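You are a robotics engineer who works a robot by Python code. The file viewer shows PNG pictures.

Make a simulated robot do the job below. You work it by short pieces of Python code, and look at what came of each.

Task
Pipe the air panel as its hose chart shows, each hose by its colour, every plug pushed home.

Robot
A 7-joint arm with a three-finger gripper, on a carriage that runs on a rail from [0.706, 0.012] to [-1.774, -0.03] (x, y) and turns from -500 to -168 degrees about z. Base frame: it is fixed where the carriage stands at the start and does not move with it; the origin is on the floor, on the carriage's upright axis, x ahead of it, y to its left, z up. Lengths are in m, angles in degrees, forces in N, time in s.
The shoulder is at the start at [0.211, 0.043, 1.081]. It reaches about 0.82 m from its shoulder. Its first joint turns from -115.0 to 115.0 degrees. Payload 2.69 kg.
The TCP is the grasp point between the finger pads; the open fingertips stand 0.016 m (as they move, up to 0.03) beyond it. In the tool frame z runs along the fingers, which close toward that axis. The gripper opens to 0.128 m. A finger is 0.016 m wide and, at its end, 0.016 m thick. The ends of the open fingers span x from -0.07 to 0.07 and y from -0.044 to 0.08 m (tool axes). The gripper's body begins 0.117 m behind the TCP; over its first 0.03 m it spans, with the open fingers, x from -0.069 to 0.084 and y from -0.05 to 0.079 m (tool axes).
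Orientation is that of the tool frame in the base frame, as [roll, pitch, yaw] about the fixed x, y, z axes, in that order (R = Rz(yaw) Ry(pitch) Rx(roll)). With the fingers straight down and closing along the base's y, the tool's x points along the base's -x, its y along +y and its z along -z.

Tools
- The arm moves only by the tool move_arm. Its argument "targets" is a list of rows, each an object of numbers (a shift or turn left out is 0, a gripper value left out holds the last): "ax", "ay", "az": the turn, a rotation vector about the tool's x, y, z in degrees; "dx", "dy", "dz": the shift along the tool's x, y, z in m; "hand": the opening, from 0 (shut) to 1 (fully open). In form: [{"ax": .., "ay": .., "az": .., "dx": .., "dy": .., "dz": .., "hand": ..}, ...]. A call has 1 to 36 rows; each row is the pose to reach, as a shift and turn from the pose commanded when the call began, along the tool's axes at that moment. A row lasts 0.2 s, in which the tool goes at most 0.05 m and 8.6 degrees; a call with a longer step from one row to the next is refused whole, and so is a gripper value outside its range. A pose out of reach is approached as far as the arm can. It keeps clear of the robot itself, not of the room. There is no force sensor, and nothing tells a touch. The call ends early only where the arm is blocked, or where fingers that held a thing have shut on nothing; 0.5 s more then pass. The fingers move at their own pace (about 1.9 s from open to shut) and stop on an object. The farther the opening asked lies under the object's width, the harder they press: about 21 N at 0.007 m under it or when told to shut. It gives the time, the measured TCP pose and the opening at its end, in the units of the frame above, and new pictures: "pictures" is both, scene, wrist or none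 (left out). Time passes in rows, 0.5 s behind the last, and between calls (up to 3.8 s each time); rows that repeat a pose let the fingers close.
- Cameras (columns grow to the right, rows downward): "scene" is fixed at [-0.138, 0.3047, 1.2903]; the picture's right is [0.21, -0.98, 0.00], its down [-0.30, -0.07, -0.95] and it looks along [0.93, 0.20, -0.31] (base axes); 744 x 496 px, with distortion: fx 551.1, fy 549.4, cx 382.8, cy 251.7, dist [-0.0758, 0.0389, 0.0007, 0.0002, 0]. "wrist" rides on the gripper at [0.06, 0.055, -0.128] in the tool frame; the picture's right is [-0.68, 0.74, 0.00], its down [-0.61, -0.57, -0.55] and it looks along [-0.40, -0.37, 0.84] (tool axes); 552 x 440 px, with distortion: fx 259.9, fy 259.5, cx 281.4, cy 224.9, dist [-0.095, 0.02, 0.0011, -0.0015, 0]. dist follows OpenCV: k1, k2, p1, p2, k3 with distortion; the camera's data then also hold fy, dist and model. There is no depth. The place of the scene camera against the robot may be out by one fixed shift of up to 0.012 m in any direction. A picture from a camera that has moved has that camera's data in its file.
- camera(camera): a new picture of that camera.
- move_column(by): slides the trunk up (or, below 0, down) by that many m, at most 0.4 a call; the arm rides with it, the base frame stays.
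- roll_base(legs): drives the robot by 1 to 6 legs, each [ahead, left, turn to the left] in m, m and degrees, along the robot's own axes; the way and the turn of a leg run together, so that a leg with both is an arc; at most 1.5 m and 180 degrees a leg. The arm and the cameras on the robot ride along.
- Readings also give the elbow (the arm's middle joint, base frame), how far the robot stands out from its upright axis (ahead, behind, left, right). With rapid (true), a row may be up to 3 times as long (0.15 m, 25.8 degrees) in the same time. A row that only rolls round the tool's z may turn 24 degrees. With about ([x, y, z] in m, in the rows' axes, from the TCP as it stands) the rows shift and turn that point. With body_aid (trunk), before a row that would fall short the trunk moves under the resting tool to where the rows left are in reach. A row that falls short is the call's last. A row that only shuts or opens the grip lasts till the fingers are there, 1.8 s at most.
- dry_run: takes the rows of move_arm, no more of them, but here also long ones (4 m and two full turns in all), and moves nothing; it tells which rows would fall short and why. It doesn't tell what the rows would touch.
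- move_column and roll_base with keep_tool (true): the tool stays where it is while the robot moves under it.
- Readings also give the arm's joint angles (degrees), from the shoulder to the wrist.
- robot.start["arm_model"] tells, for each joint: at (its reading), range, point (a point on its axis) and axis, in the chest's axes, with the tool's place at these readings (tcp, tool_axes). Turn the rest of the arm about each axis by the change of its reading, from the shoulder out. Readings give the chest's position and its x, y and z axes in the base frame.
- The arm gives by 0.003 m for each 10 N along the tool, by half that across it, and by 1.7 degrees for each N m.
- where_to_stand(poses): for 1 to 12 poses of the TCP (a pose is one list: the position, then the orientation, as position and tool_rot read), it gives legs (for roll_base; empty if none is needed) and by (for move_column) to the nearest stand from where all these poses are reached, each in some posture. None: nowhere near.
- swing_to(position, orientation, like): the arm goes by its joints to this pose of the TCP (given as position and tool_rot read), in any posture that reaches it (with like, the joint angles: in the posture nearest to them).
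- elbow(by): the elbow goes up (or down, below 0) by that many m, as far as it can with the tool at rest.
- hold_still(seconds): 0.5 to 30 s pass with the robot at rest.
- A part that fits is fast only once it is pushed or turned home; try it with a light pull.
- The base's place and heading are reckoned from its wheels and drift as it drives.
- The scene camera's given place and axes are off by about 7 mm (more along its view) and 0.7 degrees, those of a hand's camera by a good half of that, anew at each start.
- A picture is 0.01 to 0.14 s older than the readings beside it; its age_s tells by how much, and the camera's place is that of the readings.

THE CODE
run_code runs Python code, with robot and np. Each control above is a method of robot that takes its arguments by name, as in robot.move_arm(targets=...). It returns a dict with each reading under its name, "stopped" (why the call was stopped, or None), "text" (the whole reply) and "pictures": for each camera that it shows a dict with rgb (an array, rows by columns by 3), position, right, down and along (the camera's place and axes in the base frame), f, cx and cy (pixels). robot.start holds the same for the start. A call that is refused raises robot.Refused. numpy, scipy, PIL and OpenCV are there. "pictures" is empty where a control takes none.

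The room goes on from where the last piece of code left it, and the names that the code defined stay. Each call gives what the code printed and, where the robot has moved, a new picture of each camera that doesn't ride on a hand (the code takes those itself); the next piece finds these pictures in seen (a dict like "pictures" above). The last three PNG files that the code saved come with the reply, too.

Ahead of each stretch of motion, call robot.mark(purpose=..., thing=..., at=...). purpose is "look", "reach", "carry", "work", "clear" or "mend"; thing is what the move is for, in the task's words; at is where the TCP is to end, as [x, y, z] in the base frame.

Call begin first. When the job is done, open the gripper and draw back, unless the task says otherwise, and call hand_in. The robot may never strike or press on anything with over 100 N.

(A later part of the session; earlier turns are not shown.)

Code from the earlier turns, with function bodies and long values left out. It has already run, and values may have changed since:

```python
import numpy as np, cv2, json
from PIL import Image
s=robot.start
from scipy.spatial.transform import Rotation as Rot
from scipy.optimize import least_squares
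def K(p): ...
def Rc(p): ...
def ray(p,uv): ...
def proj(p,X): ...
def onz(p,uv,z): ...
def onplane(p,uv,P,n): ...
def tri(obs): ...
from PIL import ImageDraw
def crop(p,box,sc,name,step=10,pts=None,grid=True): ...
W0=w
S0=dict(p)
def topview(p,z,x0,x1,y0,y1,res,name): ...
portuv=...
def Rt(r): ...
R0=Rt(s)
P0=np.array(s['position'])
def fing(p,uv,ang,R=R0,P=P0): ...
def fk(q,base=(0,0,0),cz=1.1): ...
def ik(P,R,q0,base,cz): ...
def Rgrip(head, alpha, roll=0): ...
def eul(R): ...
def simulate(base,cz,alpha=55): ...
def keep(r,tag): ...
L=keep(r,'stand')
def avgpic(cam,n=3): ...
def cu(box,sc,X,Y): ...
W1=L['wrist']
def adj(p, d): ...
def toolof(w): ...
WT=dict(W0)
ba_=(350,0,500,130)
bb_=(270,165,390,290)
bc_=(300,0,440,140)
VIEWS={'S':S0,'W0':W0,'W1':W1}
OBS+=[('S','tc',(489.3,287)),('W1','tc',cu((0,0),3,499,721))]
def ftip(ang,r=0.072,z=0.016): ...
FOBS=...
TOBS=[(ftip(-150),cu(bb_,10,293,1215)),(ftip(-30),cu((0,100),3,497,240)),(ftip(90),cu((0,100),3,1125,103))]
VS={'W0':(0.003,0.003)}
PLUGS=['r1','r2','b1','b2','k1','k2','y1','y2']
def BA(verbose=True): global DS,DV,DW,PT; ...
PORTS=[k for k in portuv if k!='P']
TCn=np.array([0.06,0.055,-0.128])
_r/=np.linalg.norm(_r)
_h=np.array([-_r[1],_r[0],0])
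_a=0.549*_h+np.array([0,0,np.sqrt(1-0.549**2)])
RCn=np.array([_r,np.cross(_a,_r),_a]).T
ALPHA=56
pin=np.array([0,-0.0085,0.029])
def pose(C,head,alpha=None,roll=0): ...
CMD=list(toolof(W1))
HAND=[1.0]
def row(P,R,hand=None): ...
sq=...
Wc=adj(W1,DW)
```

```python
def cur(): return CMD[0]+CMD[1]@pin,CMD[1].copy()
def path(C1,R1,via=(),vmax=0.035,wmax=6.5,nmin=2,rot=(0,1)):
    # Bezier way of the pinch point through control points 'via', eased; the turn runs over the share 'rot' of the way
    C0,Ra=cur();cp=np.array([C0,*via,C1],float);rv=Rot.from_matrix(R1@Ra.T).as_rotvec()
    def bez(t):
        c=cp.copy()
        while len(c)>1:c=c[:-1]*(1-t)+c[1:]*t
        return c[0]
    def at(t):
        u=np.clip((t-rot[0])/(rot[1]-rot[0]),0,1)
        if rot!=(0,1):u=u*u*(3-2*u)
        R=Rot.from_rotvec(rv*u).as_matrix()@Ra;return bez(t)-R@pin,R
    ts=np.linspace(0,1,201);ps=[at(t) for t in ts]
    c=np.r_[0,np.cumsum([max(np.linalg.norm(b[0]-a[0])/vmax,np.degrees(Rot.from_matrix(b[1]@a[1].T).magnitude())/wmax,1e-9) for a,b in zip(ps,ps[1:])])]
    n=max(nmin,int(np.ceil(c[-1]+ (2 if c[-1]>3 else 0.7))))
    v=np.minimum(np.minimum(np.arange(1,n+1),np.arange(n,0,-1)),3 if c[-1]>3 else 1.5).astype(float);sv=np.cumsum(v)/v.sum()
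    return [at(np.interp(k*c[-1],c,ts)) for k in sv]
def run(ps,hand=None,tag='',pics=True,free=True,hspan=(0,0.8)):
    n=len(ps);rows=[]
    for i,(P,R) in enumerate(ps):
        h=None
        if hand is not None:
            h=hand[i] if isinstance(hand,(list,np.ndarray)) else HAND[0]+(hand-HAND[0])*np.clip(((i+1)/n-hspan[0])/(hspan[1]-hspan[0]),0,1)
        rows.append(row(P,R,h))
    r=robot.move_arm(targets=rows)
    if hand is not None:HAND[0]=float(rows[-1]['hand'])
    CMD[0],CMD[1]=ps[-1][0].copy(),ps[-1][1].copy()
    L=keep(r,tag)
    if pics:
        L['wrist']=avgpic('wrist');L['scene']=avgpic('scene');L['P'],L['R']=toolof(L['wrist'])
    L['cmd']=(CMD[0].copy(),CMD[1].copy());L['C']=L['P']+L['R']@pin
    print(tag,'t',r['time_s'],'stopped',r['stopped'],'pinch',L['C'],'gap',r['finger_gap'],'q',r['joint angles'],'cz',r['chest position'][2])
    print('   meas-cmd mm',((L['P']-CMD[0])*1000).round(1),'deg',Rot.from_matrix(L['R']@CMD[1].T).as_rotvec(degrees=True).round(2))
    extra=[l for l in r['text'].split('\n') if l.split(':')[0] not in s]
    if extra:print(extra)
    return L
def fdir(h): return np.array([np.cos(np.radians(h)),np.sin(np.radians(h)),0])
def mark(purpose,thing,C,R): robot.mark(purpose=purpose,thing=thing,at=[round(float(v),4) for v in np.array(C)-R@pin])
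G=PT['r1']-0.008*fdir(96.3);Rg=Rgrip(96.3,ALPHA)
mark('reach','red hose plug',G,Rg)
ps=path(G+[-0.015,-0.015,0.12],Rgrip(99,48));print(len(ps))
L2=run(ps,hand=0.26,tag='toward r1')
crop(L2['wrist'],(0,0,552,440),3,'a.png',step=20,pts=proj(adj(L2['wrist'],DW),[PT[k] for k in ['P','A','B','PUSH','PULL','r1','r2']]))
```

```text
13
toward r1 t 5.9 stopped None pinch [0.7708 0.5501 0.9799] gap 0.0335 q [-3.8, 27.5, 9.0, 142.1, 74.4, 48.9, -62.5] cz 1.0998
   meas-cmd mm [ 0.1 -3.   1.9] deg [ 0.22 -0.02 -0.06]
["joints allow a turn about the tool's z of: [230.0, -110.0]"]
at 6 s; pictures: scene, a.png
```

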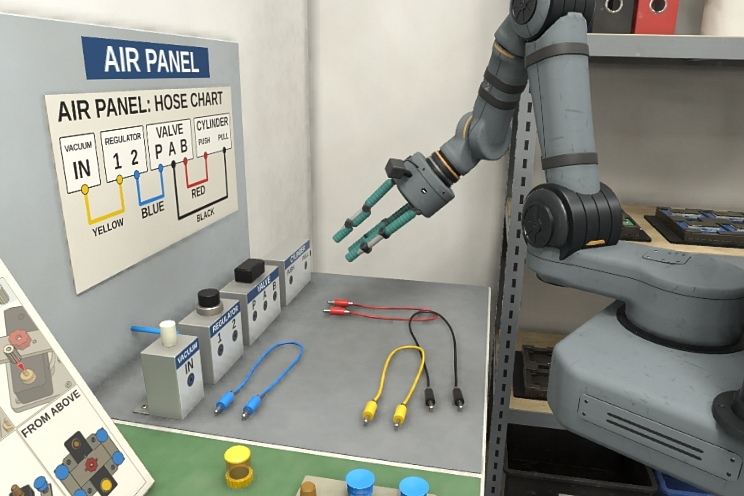

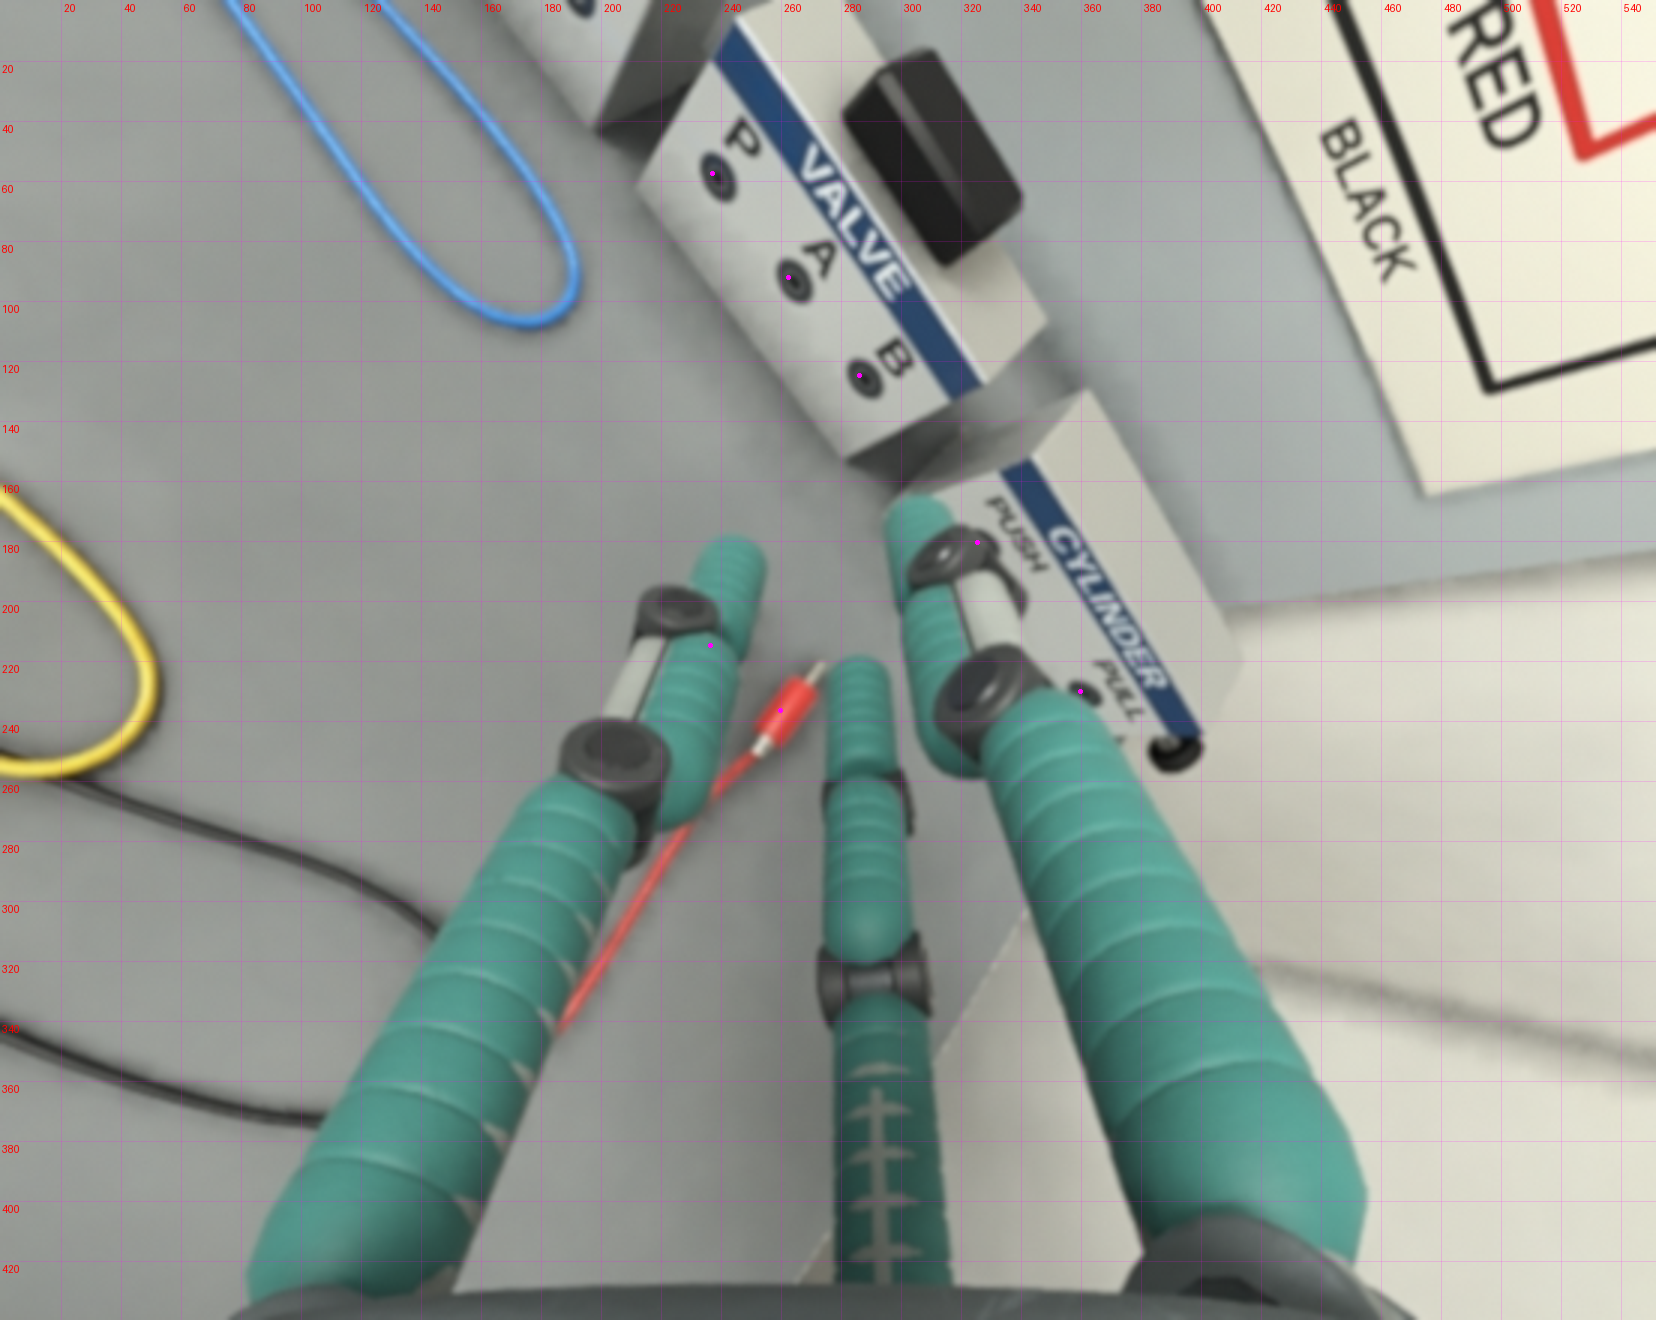

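```python
from scipy.ndimage import map_coordinates,gaussian_filter
PYAW=0.85
def portfit(p,pa,X,rad=0.008,show=False,skip=None):
    # p: picture; pa: its adjusted camera; X: guess of the port's centre. Fits the ring's outline in the panel's plane.
    g=p['rgb'].astype(float)@[.3,.59,.11];ex=fdir(PYAW);ez=np.array([0,0,1.]);X=np.array(X,float)
    rgb=p['rgb'].astype(float);sat=rgb.max(2)-rgb.min(2)
    for it in range(4):
        E=[]
        for a in np.radians(np.arange(0,360,7.5)):
            if skip and skip(np.degrees(a)):continue
            rs=np.linspace(rad-0.003,rad+0.004,50);uv=proj(pa,X+rs[:,None]*(ex*np.cos(a)+ez*np.sin(a)))
            v=map_coordinates(g,[uv[:,1],uv[:,0]],order=1,mode='nearest');sv=map_coordinates(sat,[uv[:,1],uv[:,0]],order=1,mode='nearest')
            lo=np.percentile(v[:25],25);hi=v[25:].max()
            if hi-lo<45 or sv.max()>42:continue
            m=(lo+hi)/2;k=np.where((v[:-1]<m)&(v[1:]>=m))[0]
            if len(k)==0:continue
            k=k[0];r_=rs[k]+(rs[1]-rs[0])*(m-v[k])/(v[k+1]-v[k]);E.append([r_*np.cos(a),r_*np.sin(a)])
        E=np.array(E)
        if len(E)<14:return None
        so=least_squares(lambda x:np.r_[(np.linalg.norm(E-x[:2],axis=1)-x[2])*1e3,(x[2]-rad)*500],[0,0,rad],x_scale=1e-3,loss='cauchy',f_scale=0.15)
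        X=X+ex*so.x[0]+ez*so.x[1]
    if show:print('  n',len(E),'r',round(so.x[2],5),'med',np.median(np.abs(so.fun)).round(2),X)
    return tuple(proj(pa,X)[0]),X,len(E)
W2=L2['wrist'];VIEWS['W2']=W2
for k in ['P','A','B']:
    o=portfit(W2,adj(W2,DW),PT[k]+[0.001,0,0.001],show=True);OBS.append(('W2',k,o[0]))
PORTS=list(portuv)
crop(W2,(215,150,335,265),11,'a.png')
crop(L2['scene'],(320,195,420,275),12,'b.png')
crop(W2,(225,40,305,140),11,'c.png',pts=[o[2] for o in OBS if o[0]=='W2'])
```

```text
n 48 r 0.00852 med 0.05 [0.6556 0.6799 0.8972]
  n 48 r 0.00855 med 0.03 [0.6999 0.6806 0.8972]
  n 48 r 0.00849 med 0.04 [0.744  0.6812 0.8973]
at 6 s; pictures: a.png, b.png, c.png
```

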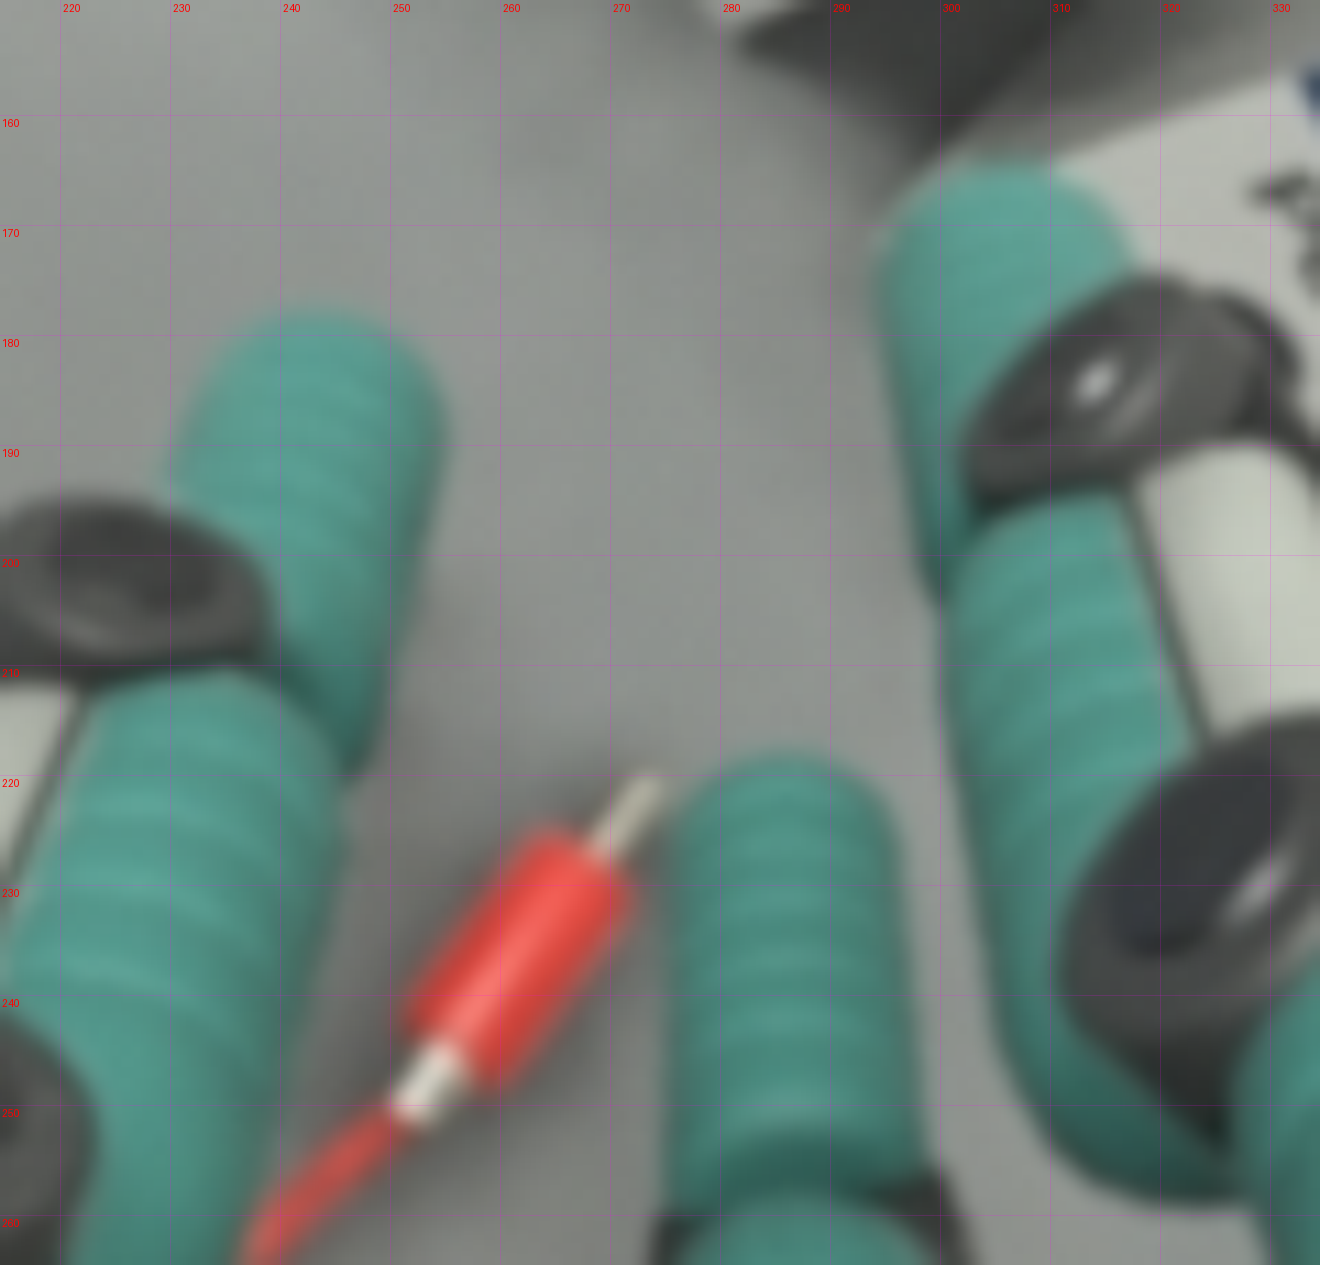

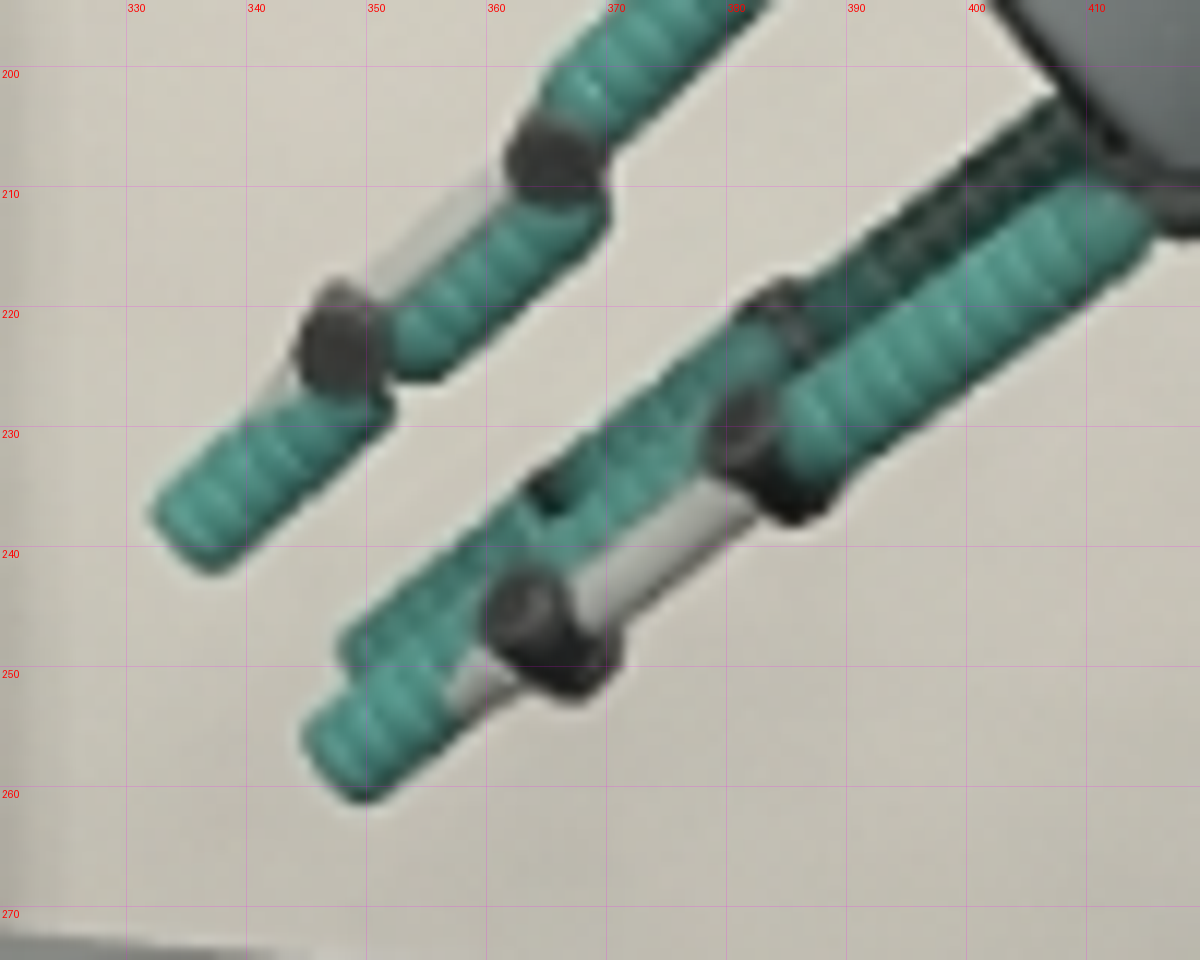

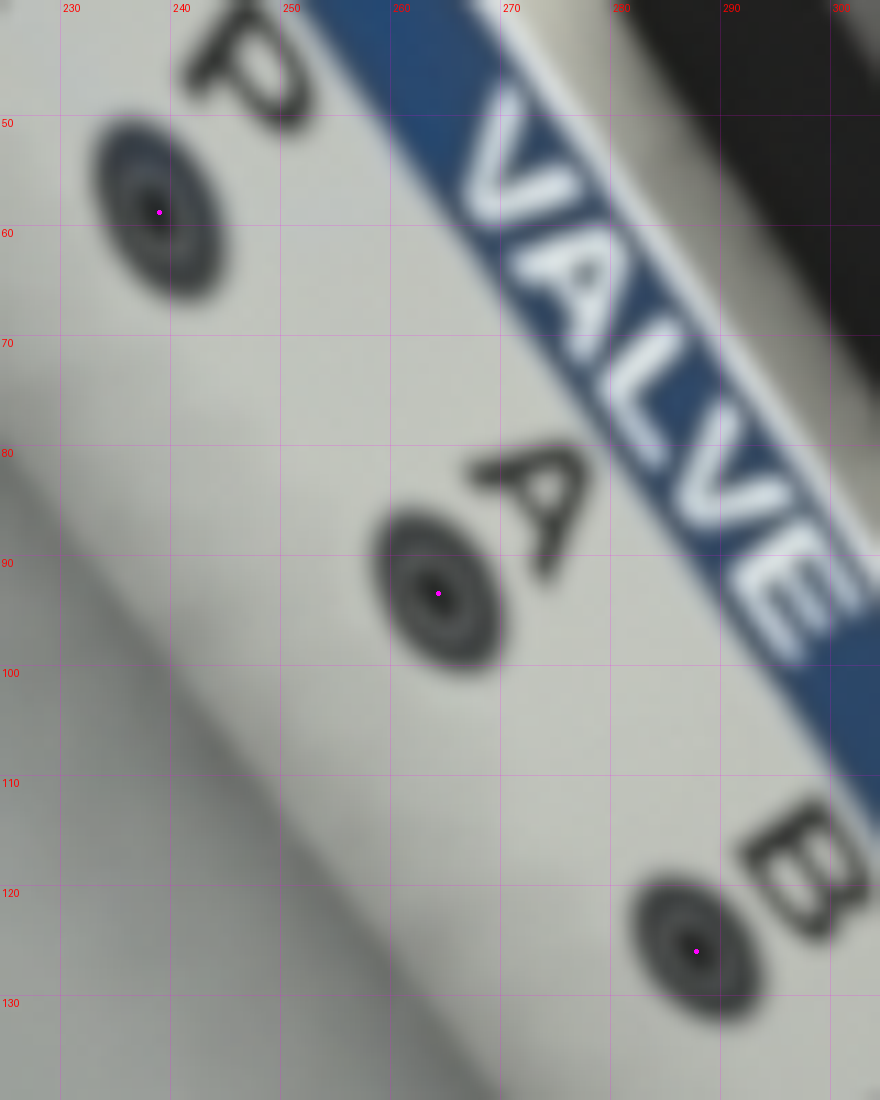

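```python
from scipy.spatial import ConvexHull
def chan(rgb,col):
    r,g,b=[rgb[...,i].astype(float) for i in range(3)]
    return {'red':r-(g+b)/2,'green':g-r,'blue':b-g,'yellow':r-b,'black':-(r+g+b)/3}[col]
def contour(c,lev,box):
    x0,y0,x1,y1=[int(v) for v in box];x0=max(x0,0);y0=max(y0,0);a=c[y0:y1,x0:x1]-lev;o=[]
    i,j=np.where(a[:,:-1]*a[:,1:]<0);o.append(np.c_[x0+j+a[i,j]/(a[i,j]-a[i,j+1]),y0+i])
    i,j=np.where(a[:-1]*a[1:]<0);o.append(np.c_[x0+j,y0+i+a[i,j]/(a[i,j]-a[i+1,j])])
    return np.vstack(o)
def circ(C,ax,r,n=40):
    ax=ax/np.linalg.norm(ax);u=np.cross(ax,[0.31,0.52,0.8]);u/=np.linalg.norm(u);v=np.cross(ax,u);a=np.linspace(0,2*np.pi,n,endpoint=False)
    return C+r*(np.outer(np.cos(a),u)+np.outer(np.sin(a),v))
def hull(pa,A,B,r,ch=0.0):
    ax=(B-A)/np.linalg.norm(B-A)
    X=np.vstack([circ(A+ch*ax,ax,r),circ(B-ch*ax,ax,r)]+([circ(A,ax,r-ch),circ(B,ax,r-ch)] if ch else []))
    uv=proj(pa,X);return uv[ConvexHull(uv).vertices]
def sdist(H,E):
    e=np.roll(H,-1,0)-H;n=np.c_[e[:,1],-e[:,0]];n/=np.linalg.norm(n,axis=1)[:,None]
    return (E@n.T-(H*n).sum(1)).max(1)
def overlay(p,box,sc,name,hs=(),pts=None):
    box=[int(v) for v in box];im=crop(p,box,sc,name,pts=pts,grid=False);d=ImageDraw.Draw(im)
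    for H in hs:
        Q=(H-np.array(box[:2])+.5)*sc;d.line([tuple(v) for v in np.vstack([Q,Q[:1]])],fill=(255,255,0),width=1)
    im.save(name);return im
def ftz(gap): 
    r=gap/2+0.008+0.009;return 0.03-(0.073-np.sqrt(0.073**2-(r-0.038)**2))
def fingerfit(p,gap,show=True):
    wa=adj(WT,DW);c=chan(p['rgb'],'green');lum=p['rgb'].astype(float).mean(2);out=[];hs=[];Es=[]
    dark=cv2.erode(p['rgb'][...,1],np.ones((7,7),np.uint8))
    for ang in (-150,-30,90):
        T=ftip(ang,gap/2+0.008,ftz(gap));uv=proj(wa,T)[0]
        E=contour(c,33.01,(uv[0]-22,uv[1]-22,uv[0]+22,uv[1]+22))
        E=E[(np.linalg.norm(E-uv,axis=1)<17)&(dark[E[:,1].astype(int),E[:,0].astype(int)]>95)]
        f=lambda x:hull(wa,T+[x[0],x[1],0],T+[x[0],x[1],-0.035],x[2],0.001)
        so=least_squares(lambda x:np.r_[sdist(f(x),E),(x[2]-0.008)*5000],[0,0,0.008],x_scale=1e-3,loss='cauchy',f_scale=0.4)
        if show:print(ang,(so.x*1000).round(2),len(E),np.median(np.abs(so.fun)).round(2))
        out.append((T,tuple(proj(wa,T+[so.x[0],so.x[1],0])[0])));hs.append(f(so.x));Es.append(E)
    return out,hs,np.vstack(Es)
o1,_,_=fingerfit(W1,0.1279);o2,hs,E=fingerfit(W2,0.0334);TOBS=o1+o2
Wc=adj(W2,DW);Ep=contour(chan(W2['rgb'],'red'),70.01,(248,220,276,249))
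f=lambda x:hull(Wc,np.array([x[0],x[1],0.8579])-fdir(x[2]*1e3)*x[3]/2,np.array([x[0],x[1],0.8579])+fdir(x[2]*1e3)*x[3]/2,x[4],0.0007)
so=least_squares(lambda x:sdist(f(x),Ep),[0.825,0.581,0.096,0.028,0.007],x_scale=1e-3,loss='cauchy',f_scale=0.3);print(so.x*1000)
OBS.append(('W2','r2',tuple(proj(Wc,[so.x[0],so.x[1],0.8579])[0])))
overlay(W2,(215,150,335,265),11,'a.png',hs+[f(so.x)],np.vstack([E,Ep]))
FOBS+=[('W2',ftip(90,0.0247,ftz(0.0334)),cu((320,195),12,180,549)),('W2',ftip(-30,0.0247,ftz(0.0334)),cu((320,195),12,330,775))]
BA()
```

```text
-150 [2.57 1.59 6.57] 63 0.06
-30 [1.94 1.5  7.96] 46 0.18
90 [ 0.98 -0.37  8.04] 49 0.25
-150 [2.03 1.28 7.06] 60 0.06
-30 [1.56 1.33 7.14] 72 0.19
90 [1.71 0.84 7.07] 46 0.11
[826.0632 582.3534  95.5971  24.8469   6.9597]
S IN(0.0,-0.0) 1(0.1,0.1) 2(0.0,0.1) P(0.1,-0.0) A(-0.0,0.1) B(0.0,0.1) PUSH(0.0,0.1) PULL(0.0,0.1) r1(-0.2,0.1) r2(-0.4,0.0) b1(-0.0,-0.1) b2(0.1,-0.0) k1(-0.2,0.1) k2(-0.2,0.0) y2(0.2,-0.1) cap(0.0,0.0) tc(0.1,-0.1)
W0 k1(-0.1,0.1) k2(0.1,0.1) y2(0.1,-0.1)
W1 IN(-0.0,-0.0) 1(0.1,0.0) 2(-0.1,0.0) A(-0.1,0.1) B(-0.0,0.2) PUSH(-0.0,-0.0) PULL(-0.1,-0.0) r1(-0.2,0.0) r2(0.2,-0.0) b1(-0.0,-0.0) b2(0.1,-0.0) k1(-0.1,0.1) k2(-0.2,-0.1) cap(0.1,0.0) tc(0.2,-0.0)
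W2 P(0.1,-0.1) A(0.1,-0.1) B(0.0,-0.1) r2(-0.2,0.3)
f W0 [-0.1 -0.1] f W0 [-0.  0.] f W0 [0.1 0.1] f W1 [-0.1 -0.1] f W1 [0.  0.1] f W1 [0.2 0.1] f W2 [ 0.  -0.6] f W2 [ 0.2 -0.2] t [[-0.3, -0.1], [1.4, 0.9], [-0.2, -1.4], [-0.2, 0.1], [-0.1, 0.2], [-0.3, 0.2]]
panel yaw 0.9513089696544816
DS [ 0.0084  0.0014  0.0156  0.0016  0.0061 -0.0138] 
DW [ 0.002   0.0018 -0.0039  0.0053  0.0019 -0.001 ] [0.0005 0.0005 0.0005 0.0023 0.0022 0.0022]
W0 [ 0.0022  0.0016  0.0007 -0.0002  0.0009  0.0009]
W1 [-0.0002  0.0003 -0.0001 -0.0003 -0.0006 -0.    ]
W2 [-0.0002 -0.0003  0.0002  0.0004 -0.0003  0.0003]
1 [0.532  0.6785 0.8954] [0.0009 0.0009 0.0008]
2 [0.5798 0.6793 0.8954] [0.0009 0.0009 0.0008]
A [0.7003 0.6813 0.8954] [0.0008 0.0008 0.0008]
B [0.7449 0.682  0.8954] [0.0009 0.0009 0.0008]
IN [0.4461 0.6771 0.8954] [0.0009 0.001  0.0008]
P [0.6556 0.6806 0.8953] [0.0008 0.0008 0.0008]
PULL [0.919  0.685  0.8954] [0.0015 0.0011 0.0009]
PUSH [0.8297 0.6835 0.8954] [0.0013 0.001  0.0009]
b1 [0.4634 0.6395 0.8575] [0.0009 0.001  0.001 ]
b2 [0.4636 0.5998 0.8575] [0.0009 0.001  0.001 ]
cap [0.4459 0.7016 0.9749] [0.0009 0.001  0.0009]
k1 [0.5398 0.3697 0.8576] [0.001  0.0008 0.001 ]
k2 [0.5496 0.331  0.8575] [0.001  0.0008 0.001 ]
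r1 [0.7883 0.5763 0.8575] [0.0012 0.0009 0.001 ]
r2 [0.8275 0.5808 0.8576] [0.001  0.0008 0.001 ]
tc [1.0084 0.2999 0.8478] [0.0026 0.0012 0.0018]
y2 [0.4905 0.4021 0.8574] [0.0011 0.0009 0.001 ]
at 6 s; pictures: a.png
```

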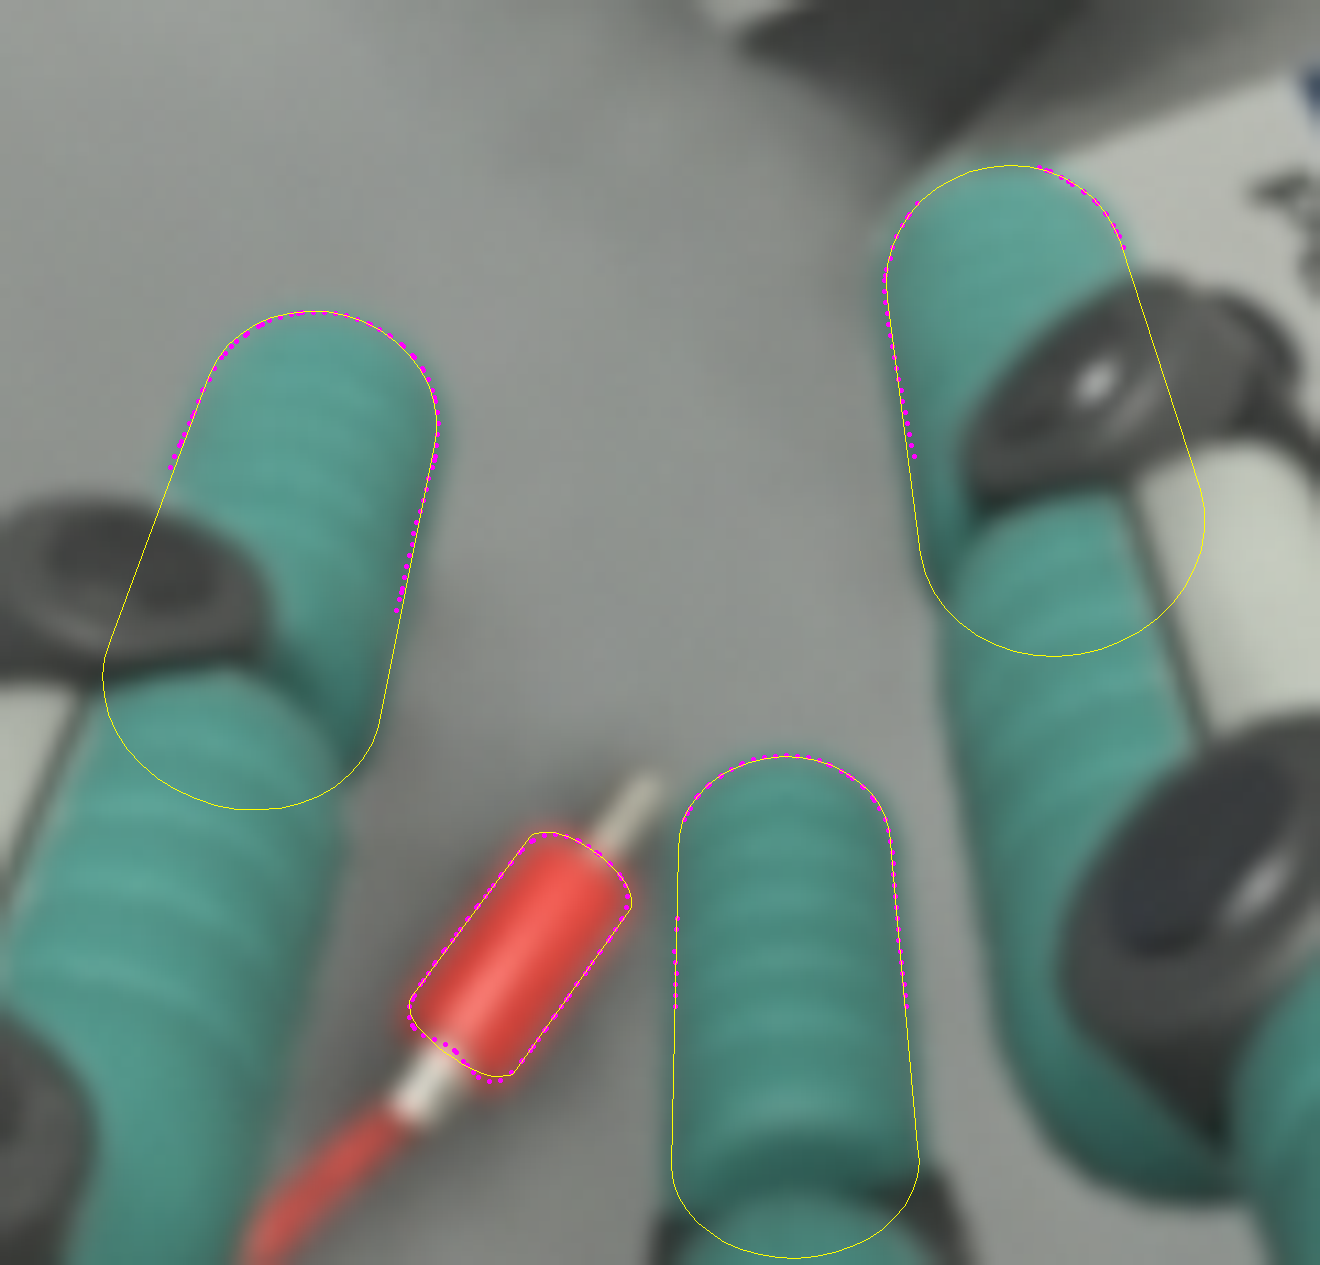

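```python
ALPHA=58
def sync(L): CMD[0],CMD[1]=L['P'].copy(),L['R'].copy()
sync(L2)
G=PT['r1']-0.0075*fdir(96.3);Rg=Rgrip(96.3,ALPHA)
mark('reach','red hose plug',G,Rg)
L3=run(path(G+[0,0,0.016]-0.008*fdir(96.3),Rg),tag='over r1')
W3=L3['wrist'];VIEWS['W3']=W3
crop(W3,(100,0,552,340),3,'a.png',step=20,pts=proj(adj(W3,DW),[PT[k] for k in ['P','A','B','PUSH','PULL','r1','r2']]))
crop(W3,(215,150,335,290),10,'b.png')
crop(L3['scene'],(315,255,415,335),12,'c.png')
```

```text
over r1 t 7.4 stopped None pinch [0.7897 0.5606 0.8751] gap 0.0335 q [-24.4, 63.5, 45.9, 134.9, 85.6, 68.1, -109.7] cz 1.1054
   meas-cmd mm [-0.4 -0.2  1.7] deg [-0.21 -0.15 -0.15]
["joints allow a turn about the tool's z of: [290.0, -110.0]"]
at 7 s; pictures: scene, a.png, b.png, c.png
```

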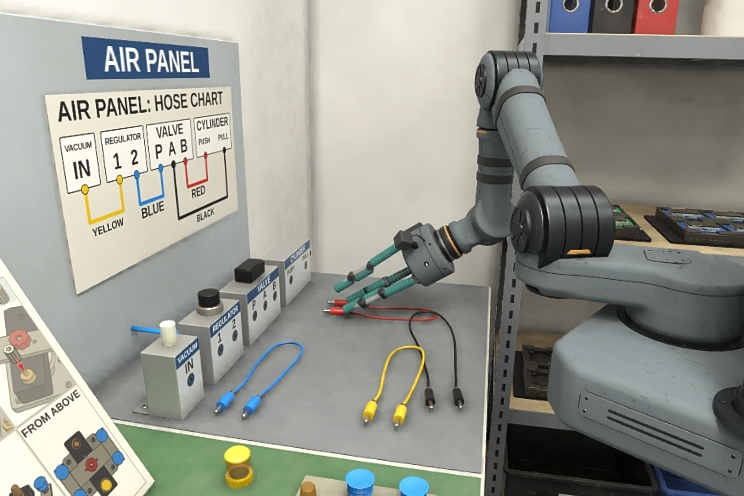

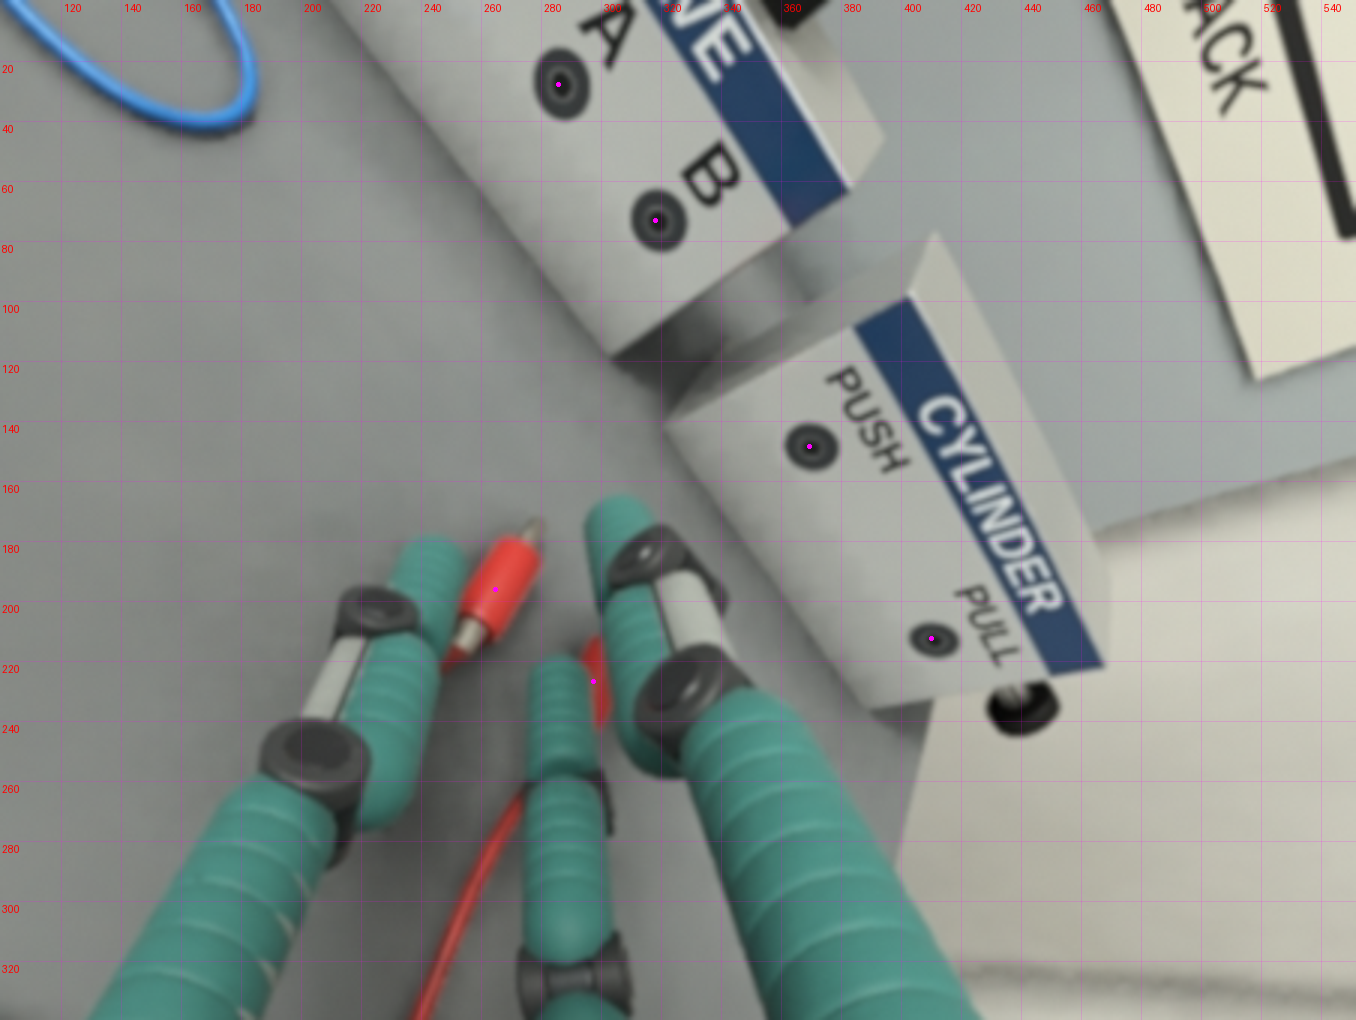

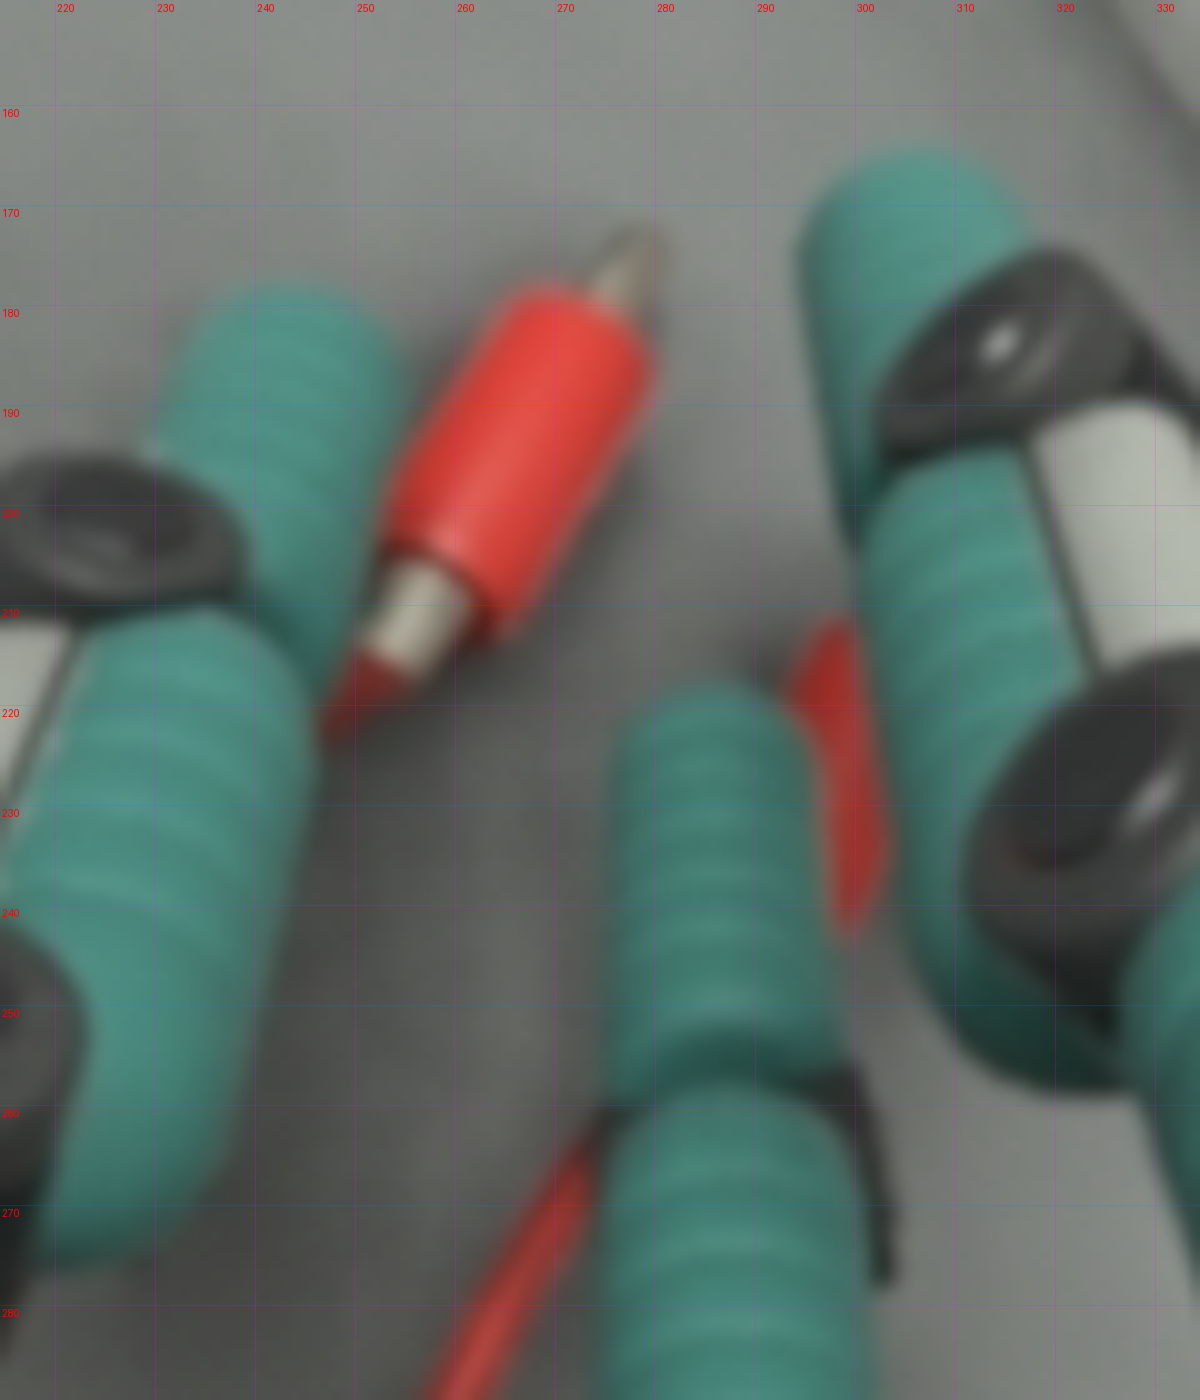

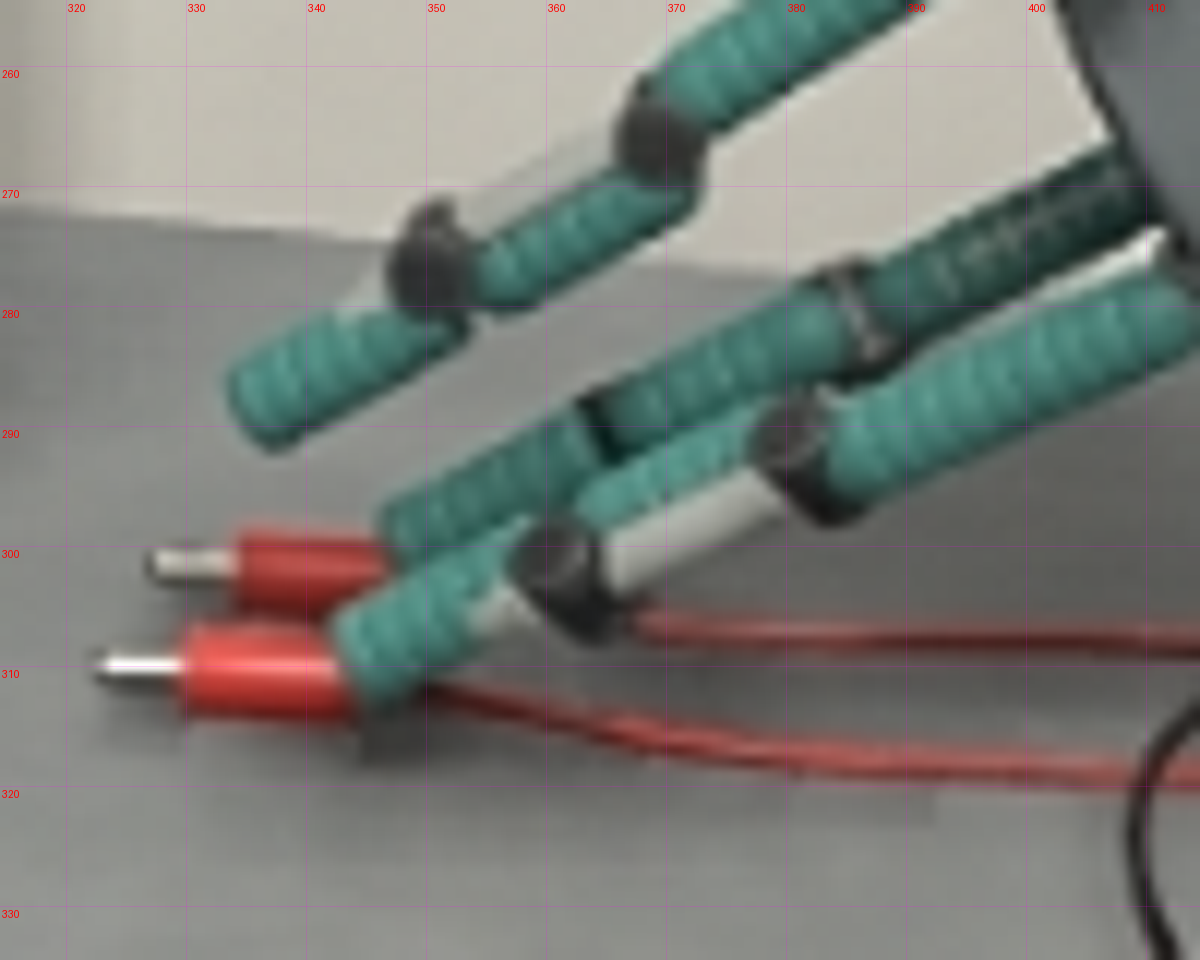

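```python
BL,BR,NL,NR,FL,FR=0.026,0.007,0.015,0.0025,0.008,0.0032
def adir(h,pit): return fdir(h)*np.cos(np.radians(pit))+np.array([0,0,np.sin(np.radians(pit))])
def plughulls(pa,C,a,bl=None,br=None):
    bl=bl or BL;br=br or BR
    return [hull(pa,C-a*bl/2,C+a*bl/2,br,0.0005),hull(pa,C+a*bl/2,C+a*(bl/2+NL),NR,0.0008),hull(pa,C-a*(bl/2+FL),C-a*bl/2,FR)]
def fingerhulls(pa,P,R,gap):
    hs=[];r=gap/2+0.008;z=ftz(gap)
    for ang in (-150,-30,90):
        T=lambda rr,zz,t=0:P+R@(ftip(ang,rr,zz)+t*ftip(ang+90,1,0))
        hs.append([hull(pa,T(r,z),T(r,z-0.08),0.008,0.001),hull(pa,T(r+.009,z-0.04,-.0095),T(r+.009,z-0.04,.0095),0.008)])
    return hs
def edges(p,H,col,occ=(),span=3.0,stepp=1.0):
    c=chan(p['rgb'],col);E=[]
    Hc=np.vstack([H,H[:1]]);sl=np.r_[0,np.cumsum(np.linalg.norm(np.diff(Hc,axis=0),axis=1))]
    at=lambda t:np.array([np.interp(t%sl[-1],sl,Hc[:,0]),np.interp(t%sl[-1],sl,Hc[:,1])])
    for t in np.arange(0,sl[-1],stepp):
        q=at(t);e=at(t+1)-at(t-1);n=np.array([e[1],-e[0]]);n/=np.linalg.norm(n)
        if any(sdist(O,q[None])[0]<m for O,m in occ):continue
        ds=np.arange(-span,span+.01,0.1);uv=q+ds[:,None]*n;v=map_coordinates(c,[uv[:,1],uv[:,0]],order=1,mode='nearest')
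        g=-np.gradient(gaussian_filter(v,6,mode='nearest'),0.1);k=g.argmax()
        if k<4 or k>len(ds)-5 or g[k]<(5 if col=='black' else 8):continue
        E.append(uv[k])
    return np.array(E).reshape(-1,2)
def plugfit(L,col,C,h,pit=0,prior=None,cams=('wrist',),size=False,name='a.png',its=3,fing=True):
    # x: centre (mm), heading, pitch (deg) [, length, radius (mm)]
    ca={'wrist':adj(L['wrist'],DW),'scene':adj(L['scene'],DS)};x=np.r_[np.array(C)*1e3,h,pit,BL*1e3,BR*1e3]
    H=lambda k,x:plughulls(ca[k],x[:3]/1e3,adir(x[3],x[4]),x[5]/1e3,x[6]/1e3)
    for it in range(its):
        Es={}
        for k in cams:
            hs=H(k,x);occ=[(hs[2],1.5)]
            if col=='black' or k=='scene':occ.append((hs[1],1.0))
            if fing:occ+=[(O,1.2) for F in fingerhulls(ca[k],L['P'],L['R'],L['gap']) for O in F]
            Es[k]=edges(L[k],hs[0],col,occ,span=(5 if it==0 else 3) if k=='wrist' else 2.5)
        def res(x):
            o=[sdist(H(k,x)[0],Es[k])/0.4 for k in cams if len(Es[k])]
            o.append(np.array([x[5]-BL*1e3,x[6]-BR*1e3])/(5 if size else 0.02))
            if prior:o.append(np.atleast_1d(prior(x)))
            n=sum(len(Es[k]) for k in cams);o=np.concatenate(o);o[:n]=np.sign(o[:n])*np.sqrt(np.log1p(o[:n]**2));return o
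        so=least_squares(res,x,diff_step=None,x_scale=1.0);x=so.x
    sd=np.sqrt(np.diag(np.linalg.pinv(so.jac.T@so.jac)))
    print('plug',x.round(2),'sd',sd[:5].round(2),{k:(len(Es[k]),np.median(np.abs(sdist(H(k,x)[0],Es[k]))).round(2) if len(Es[k]) else None) for k in cams})
    if name:
        ims=[]
        for k,hw,sc in (('wrist',45,9),('scene',27,15)):
            u,v=proj(ca[k],x[:3]/1e3)[0].round();ims.append(overlay(L[k],(u-hw,v-hw,u+hw,v+hw),sc,name,H(k,x),Es.get(k)))
        im=Image.new('RGB',(1620,810));im.paste(ims[0],(0,0));im.paste(ims[1],(810,0));im.save(name)
    return x
def addports(v,ks):
    global OBS
    OBS=[o for o in OBS if not(o[0]==v and o[1] in ks)]
    for k in ks:
        o=portfit(VIEWS[v],adj(VIEWS[v],DW),PT[k],rad=0.0085,show=True)
        if o:OBS.append((v,k,o[0]))
addports('W3',['A','B','PUSH','PULL'])
x=plugfit(L3,'red',PT['r1'],96.3,prior=lambda x:[(x[2]-857.5)/0.01,x[4]/0.01],size=True)
OBS.append(('W3','r1',tuple(proj(adj(W3,DW),x[:3]/1e3)[0])))
OBS+=[('W3','vc',cu((100,0),3,607,360)),('W2','vc',cu((215,150),11,727,43))]
BA()
```

```text
n 48 r 0.00876 med 0.02 [0.701  0.6813 0.896 ]
  n 48 r 0.00875 med 0.02 [0.7458 0.6821 0.896 ]
  n 48 r 0.00873 med 0.03 [0.8304 0.6835 0.8959]
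  n 48 r 0.00871 med 0.03 [0.9203 0.685  0.8958]
plug [788.61 576.54 857.5   95.51  -0.    26.93   6.84] sd [0.05 0.18 0.01 0.45 0.01] {'wrist': (72, np.float64(0.11))}
S IN(0.0,-0.0) 1(0.1,0.1) 2(-0.0,0.1) P(0.1,-0.0) A(-0.0,0.1) B(0.0,0.1) PUSH(0.0,0.1) PULL(0.1,0.0) r1(-0.1,0.1) r2(-0.4,0.0) b1(-0.0,-0.1) b2(0.1,-0.1) k1(-0.2,0.1) k2(-0.2,0.0) y2(0.2,-0.1) cap(0.1,0.0) tc(0.1,-0.1)
W0 k1(-0.1,0.1) k2(0.1,0.1) y2(0.1,-0.2)
W1 IN(0.0,-0.0) 1(0.1,0.0) 2(-0.0,0.0) A(-0.1,0.2) B(-0.0,0.3) PUSH(-0.1,0.0) PULL(-0.2,0.1) r1(-0.2,-0.1) r2(0.2,-0.1) b1(-0.0,-0.0) b2(0.1,-0.0) k1(-0.1,0.1) k2(-0.2,-0.1) cap(0.1,0.0) tc(0.2,-0.0)
W2 P(0.1,-0.1) A(0.2,-0.1) B(0.2,0.0) r2(-0.1,0.3) vc(-0.2,-0.3)
W3 A(-0.1,-0.0) B(-0.2,-0.1) PUSH(-0.0,0.0) PULL(-0.0,-0.1) r1(0.1,0.0) vc(0.2,0.2)
f W0 [-0.2 -0.1] f W0 [-0.  0.] f W0 [0.1 0.1] f W1 [-0.2 -0.1] f W1 [-0.   0.1] f W1 [0.2 0.1] f W2 [-0.  -0.5] f W2 [ 0.1 -0.1] t [[-0.3, -0.1], [1.4, 0.9], [-0.1, -1.4], [-0.2, 0.1], [-0.1, 0.2], [-0.2, 0.2]]
panel yaw 0.9484342428211314
DS [ 0.0081  0.0013  0.0162  0.0018  0.0065 -0.0139] 
DW [ 0.002   0.0018 -0.0038  0.005   0.0017 -0.0012] [0.0004 0.0004 0.0005 0.0021 0.0019 0.002 ]
W0 [ 0.0025  0.0016  0.0006 -0.0001  0.001   0.0011]
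W1 [-0.0002  0.0004 -0.0002 -0.0005 -0.0007  0.0003]
W2 [-0.0001 -0.0002  0.0001  0.0004 -0.0001  0.0005]
W3 [-0.0003 -0.0001  0.      0.0001 -0.0002 -0.0005]
1 [0.5323 0.6785 0.8956] [0.0008 0.0008 0.0007]
2 [0.5801 0.6793 0.8956] [0.0008 0.0008 0.0007]
A [0.7006 0.6812 0.8956] [0.0006 0.0007 0.0006]
B [0.7453 0.682  0.8956] [0.0006 0.0007 0.0007]
IN [0.4465 0.6771 0.8956] [0.0008 0.001  0.0007]
P [0.6559 0.6805 0.8956] [0.0007 0.0007 0.0007]
PULL [0.9197 0.6849 0.8956] [0.0012 0.001  0.0007]
PUSH [0.8301 0.6834 0.8956] [0.0008 0.0008 0.0007]
b1 [0.4638 0.6395 0.8577] [0.0008 0.001  0.0008]
b2 [0.464  0.5998 0.8577] [0.0008 0.0009 0.0008]
cap [0.4463 0.7015 0.975 ] [0.0008 0.001  0.0008]
k1 [0.5401 0.3698 0.8578] [0.0009 0.0007 0.0008]
k2 [0.5499 0.3311 0.8577] [0.0009 0.0008 0.0008]
r1 [0.7883 0.5761 0.8578] [0.0006 0.0007 0.0008]
r2 [0.8276 0.5807 0.8578] [0.0008 0.0008 0.0008]
tc [1.0086 0.2998 0.8482] [0.0024 0.001  0.0017]
vc [0.77   0.683  0.8513] [0.0007 0.0019 0.0017]
y2 [0.4908 0.4021 0.8577] [0.001  0.0008 0.0008]
at 7 s; pictures: a.png
```

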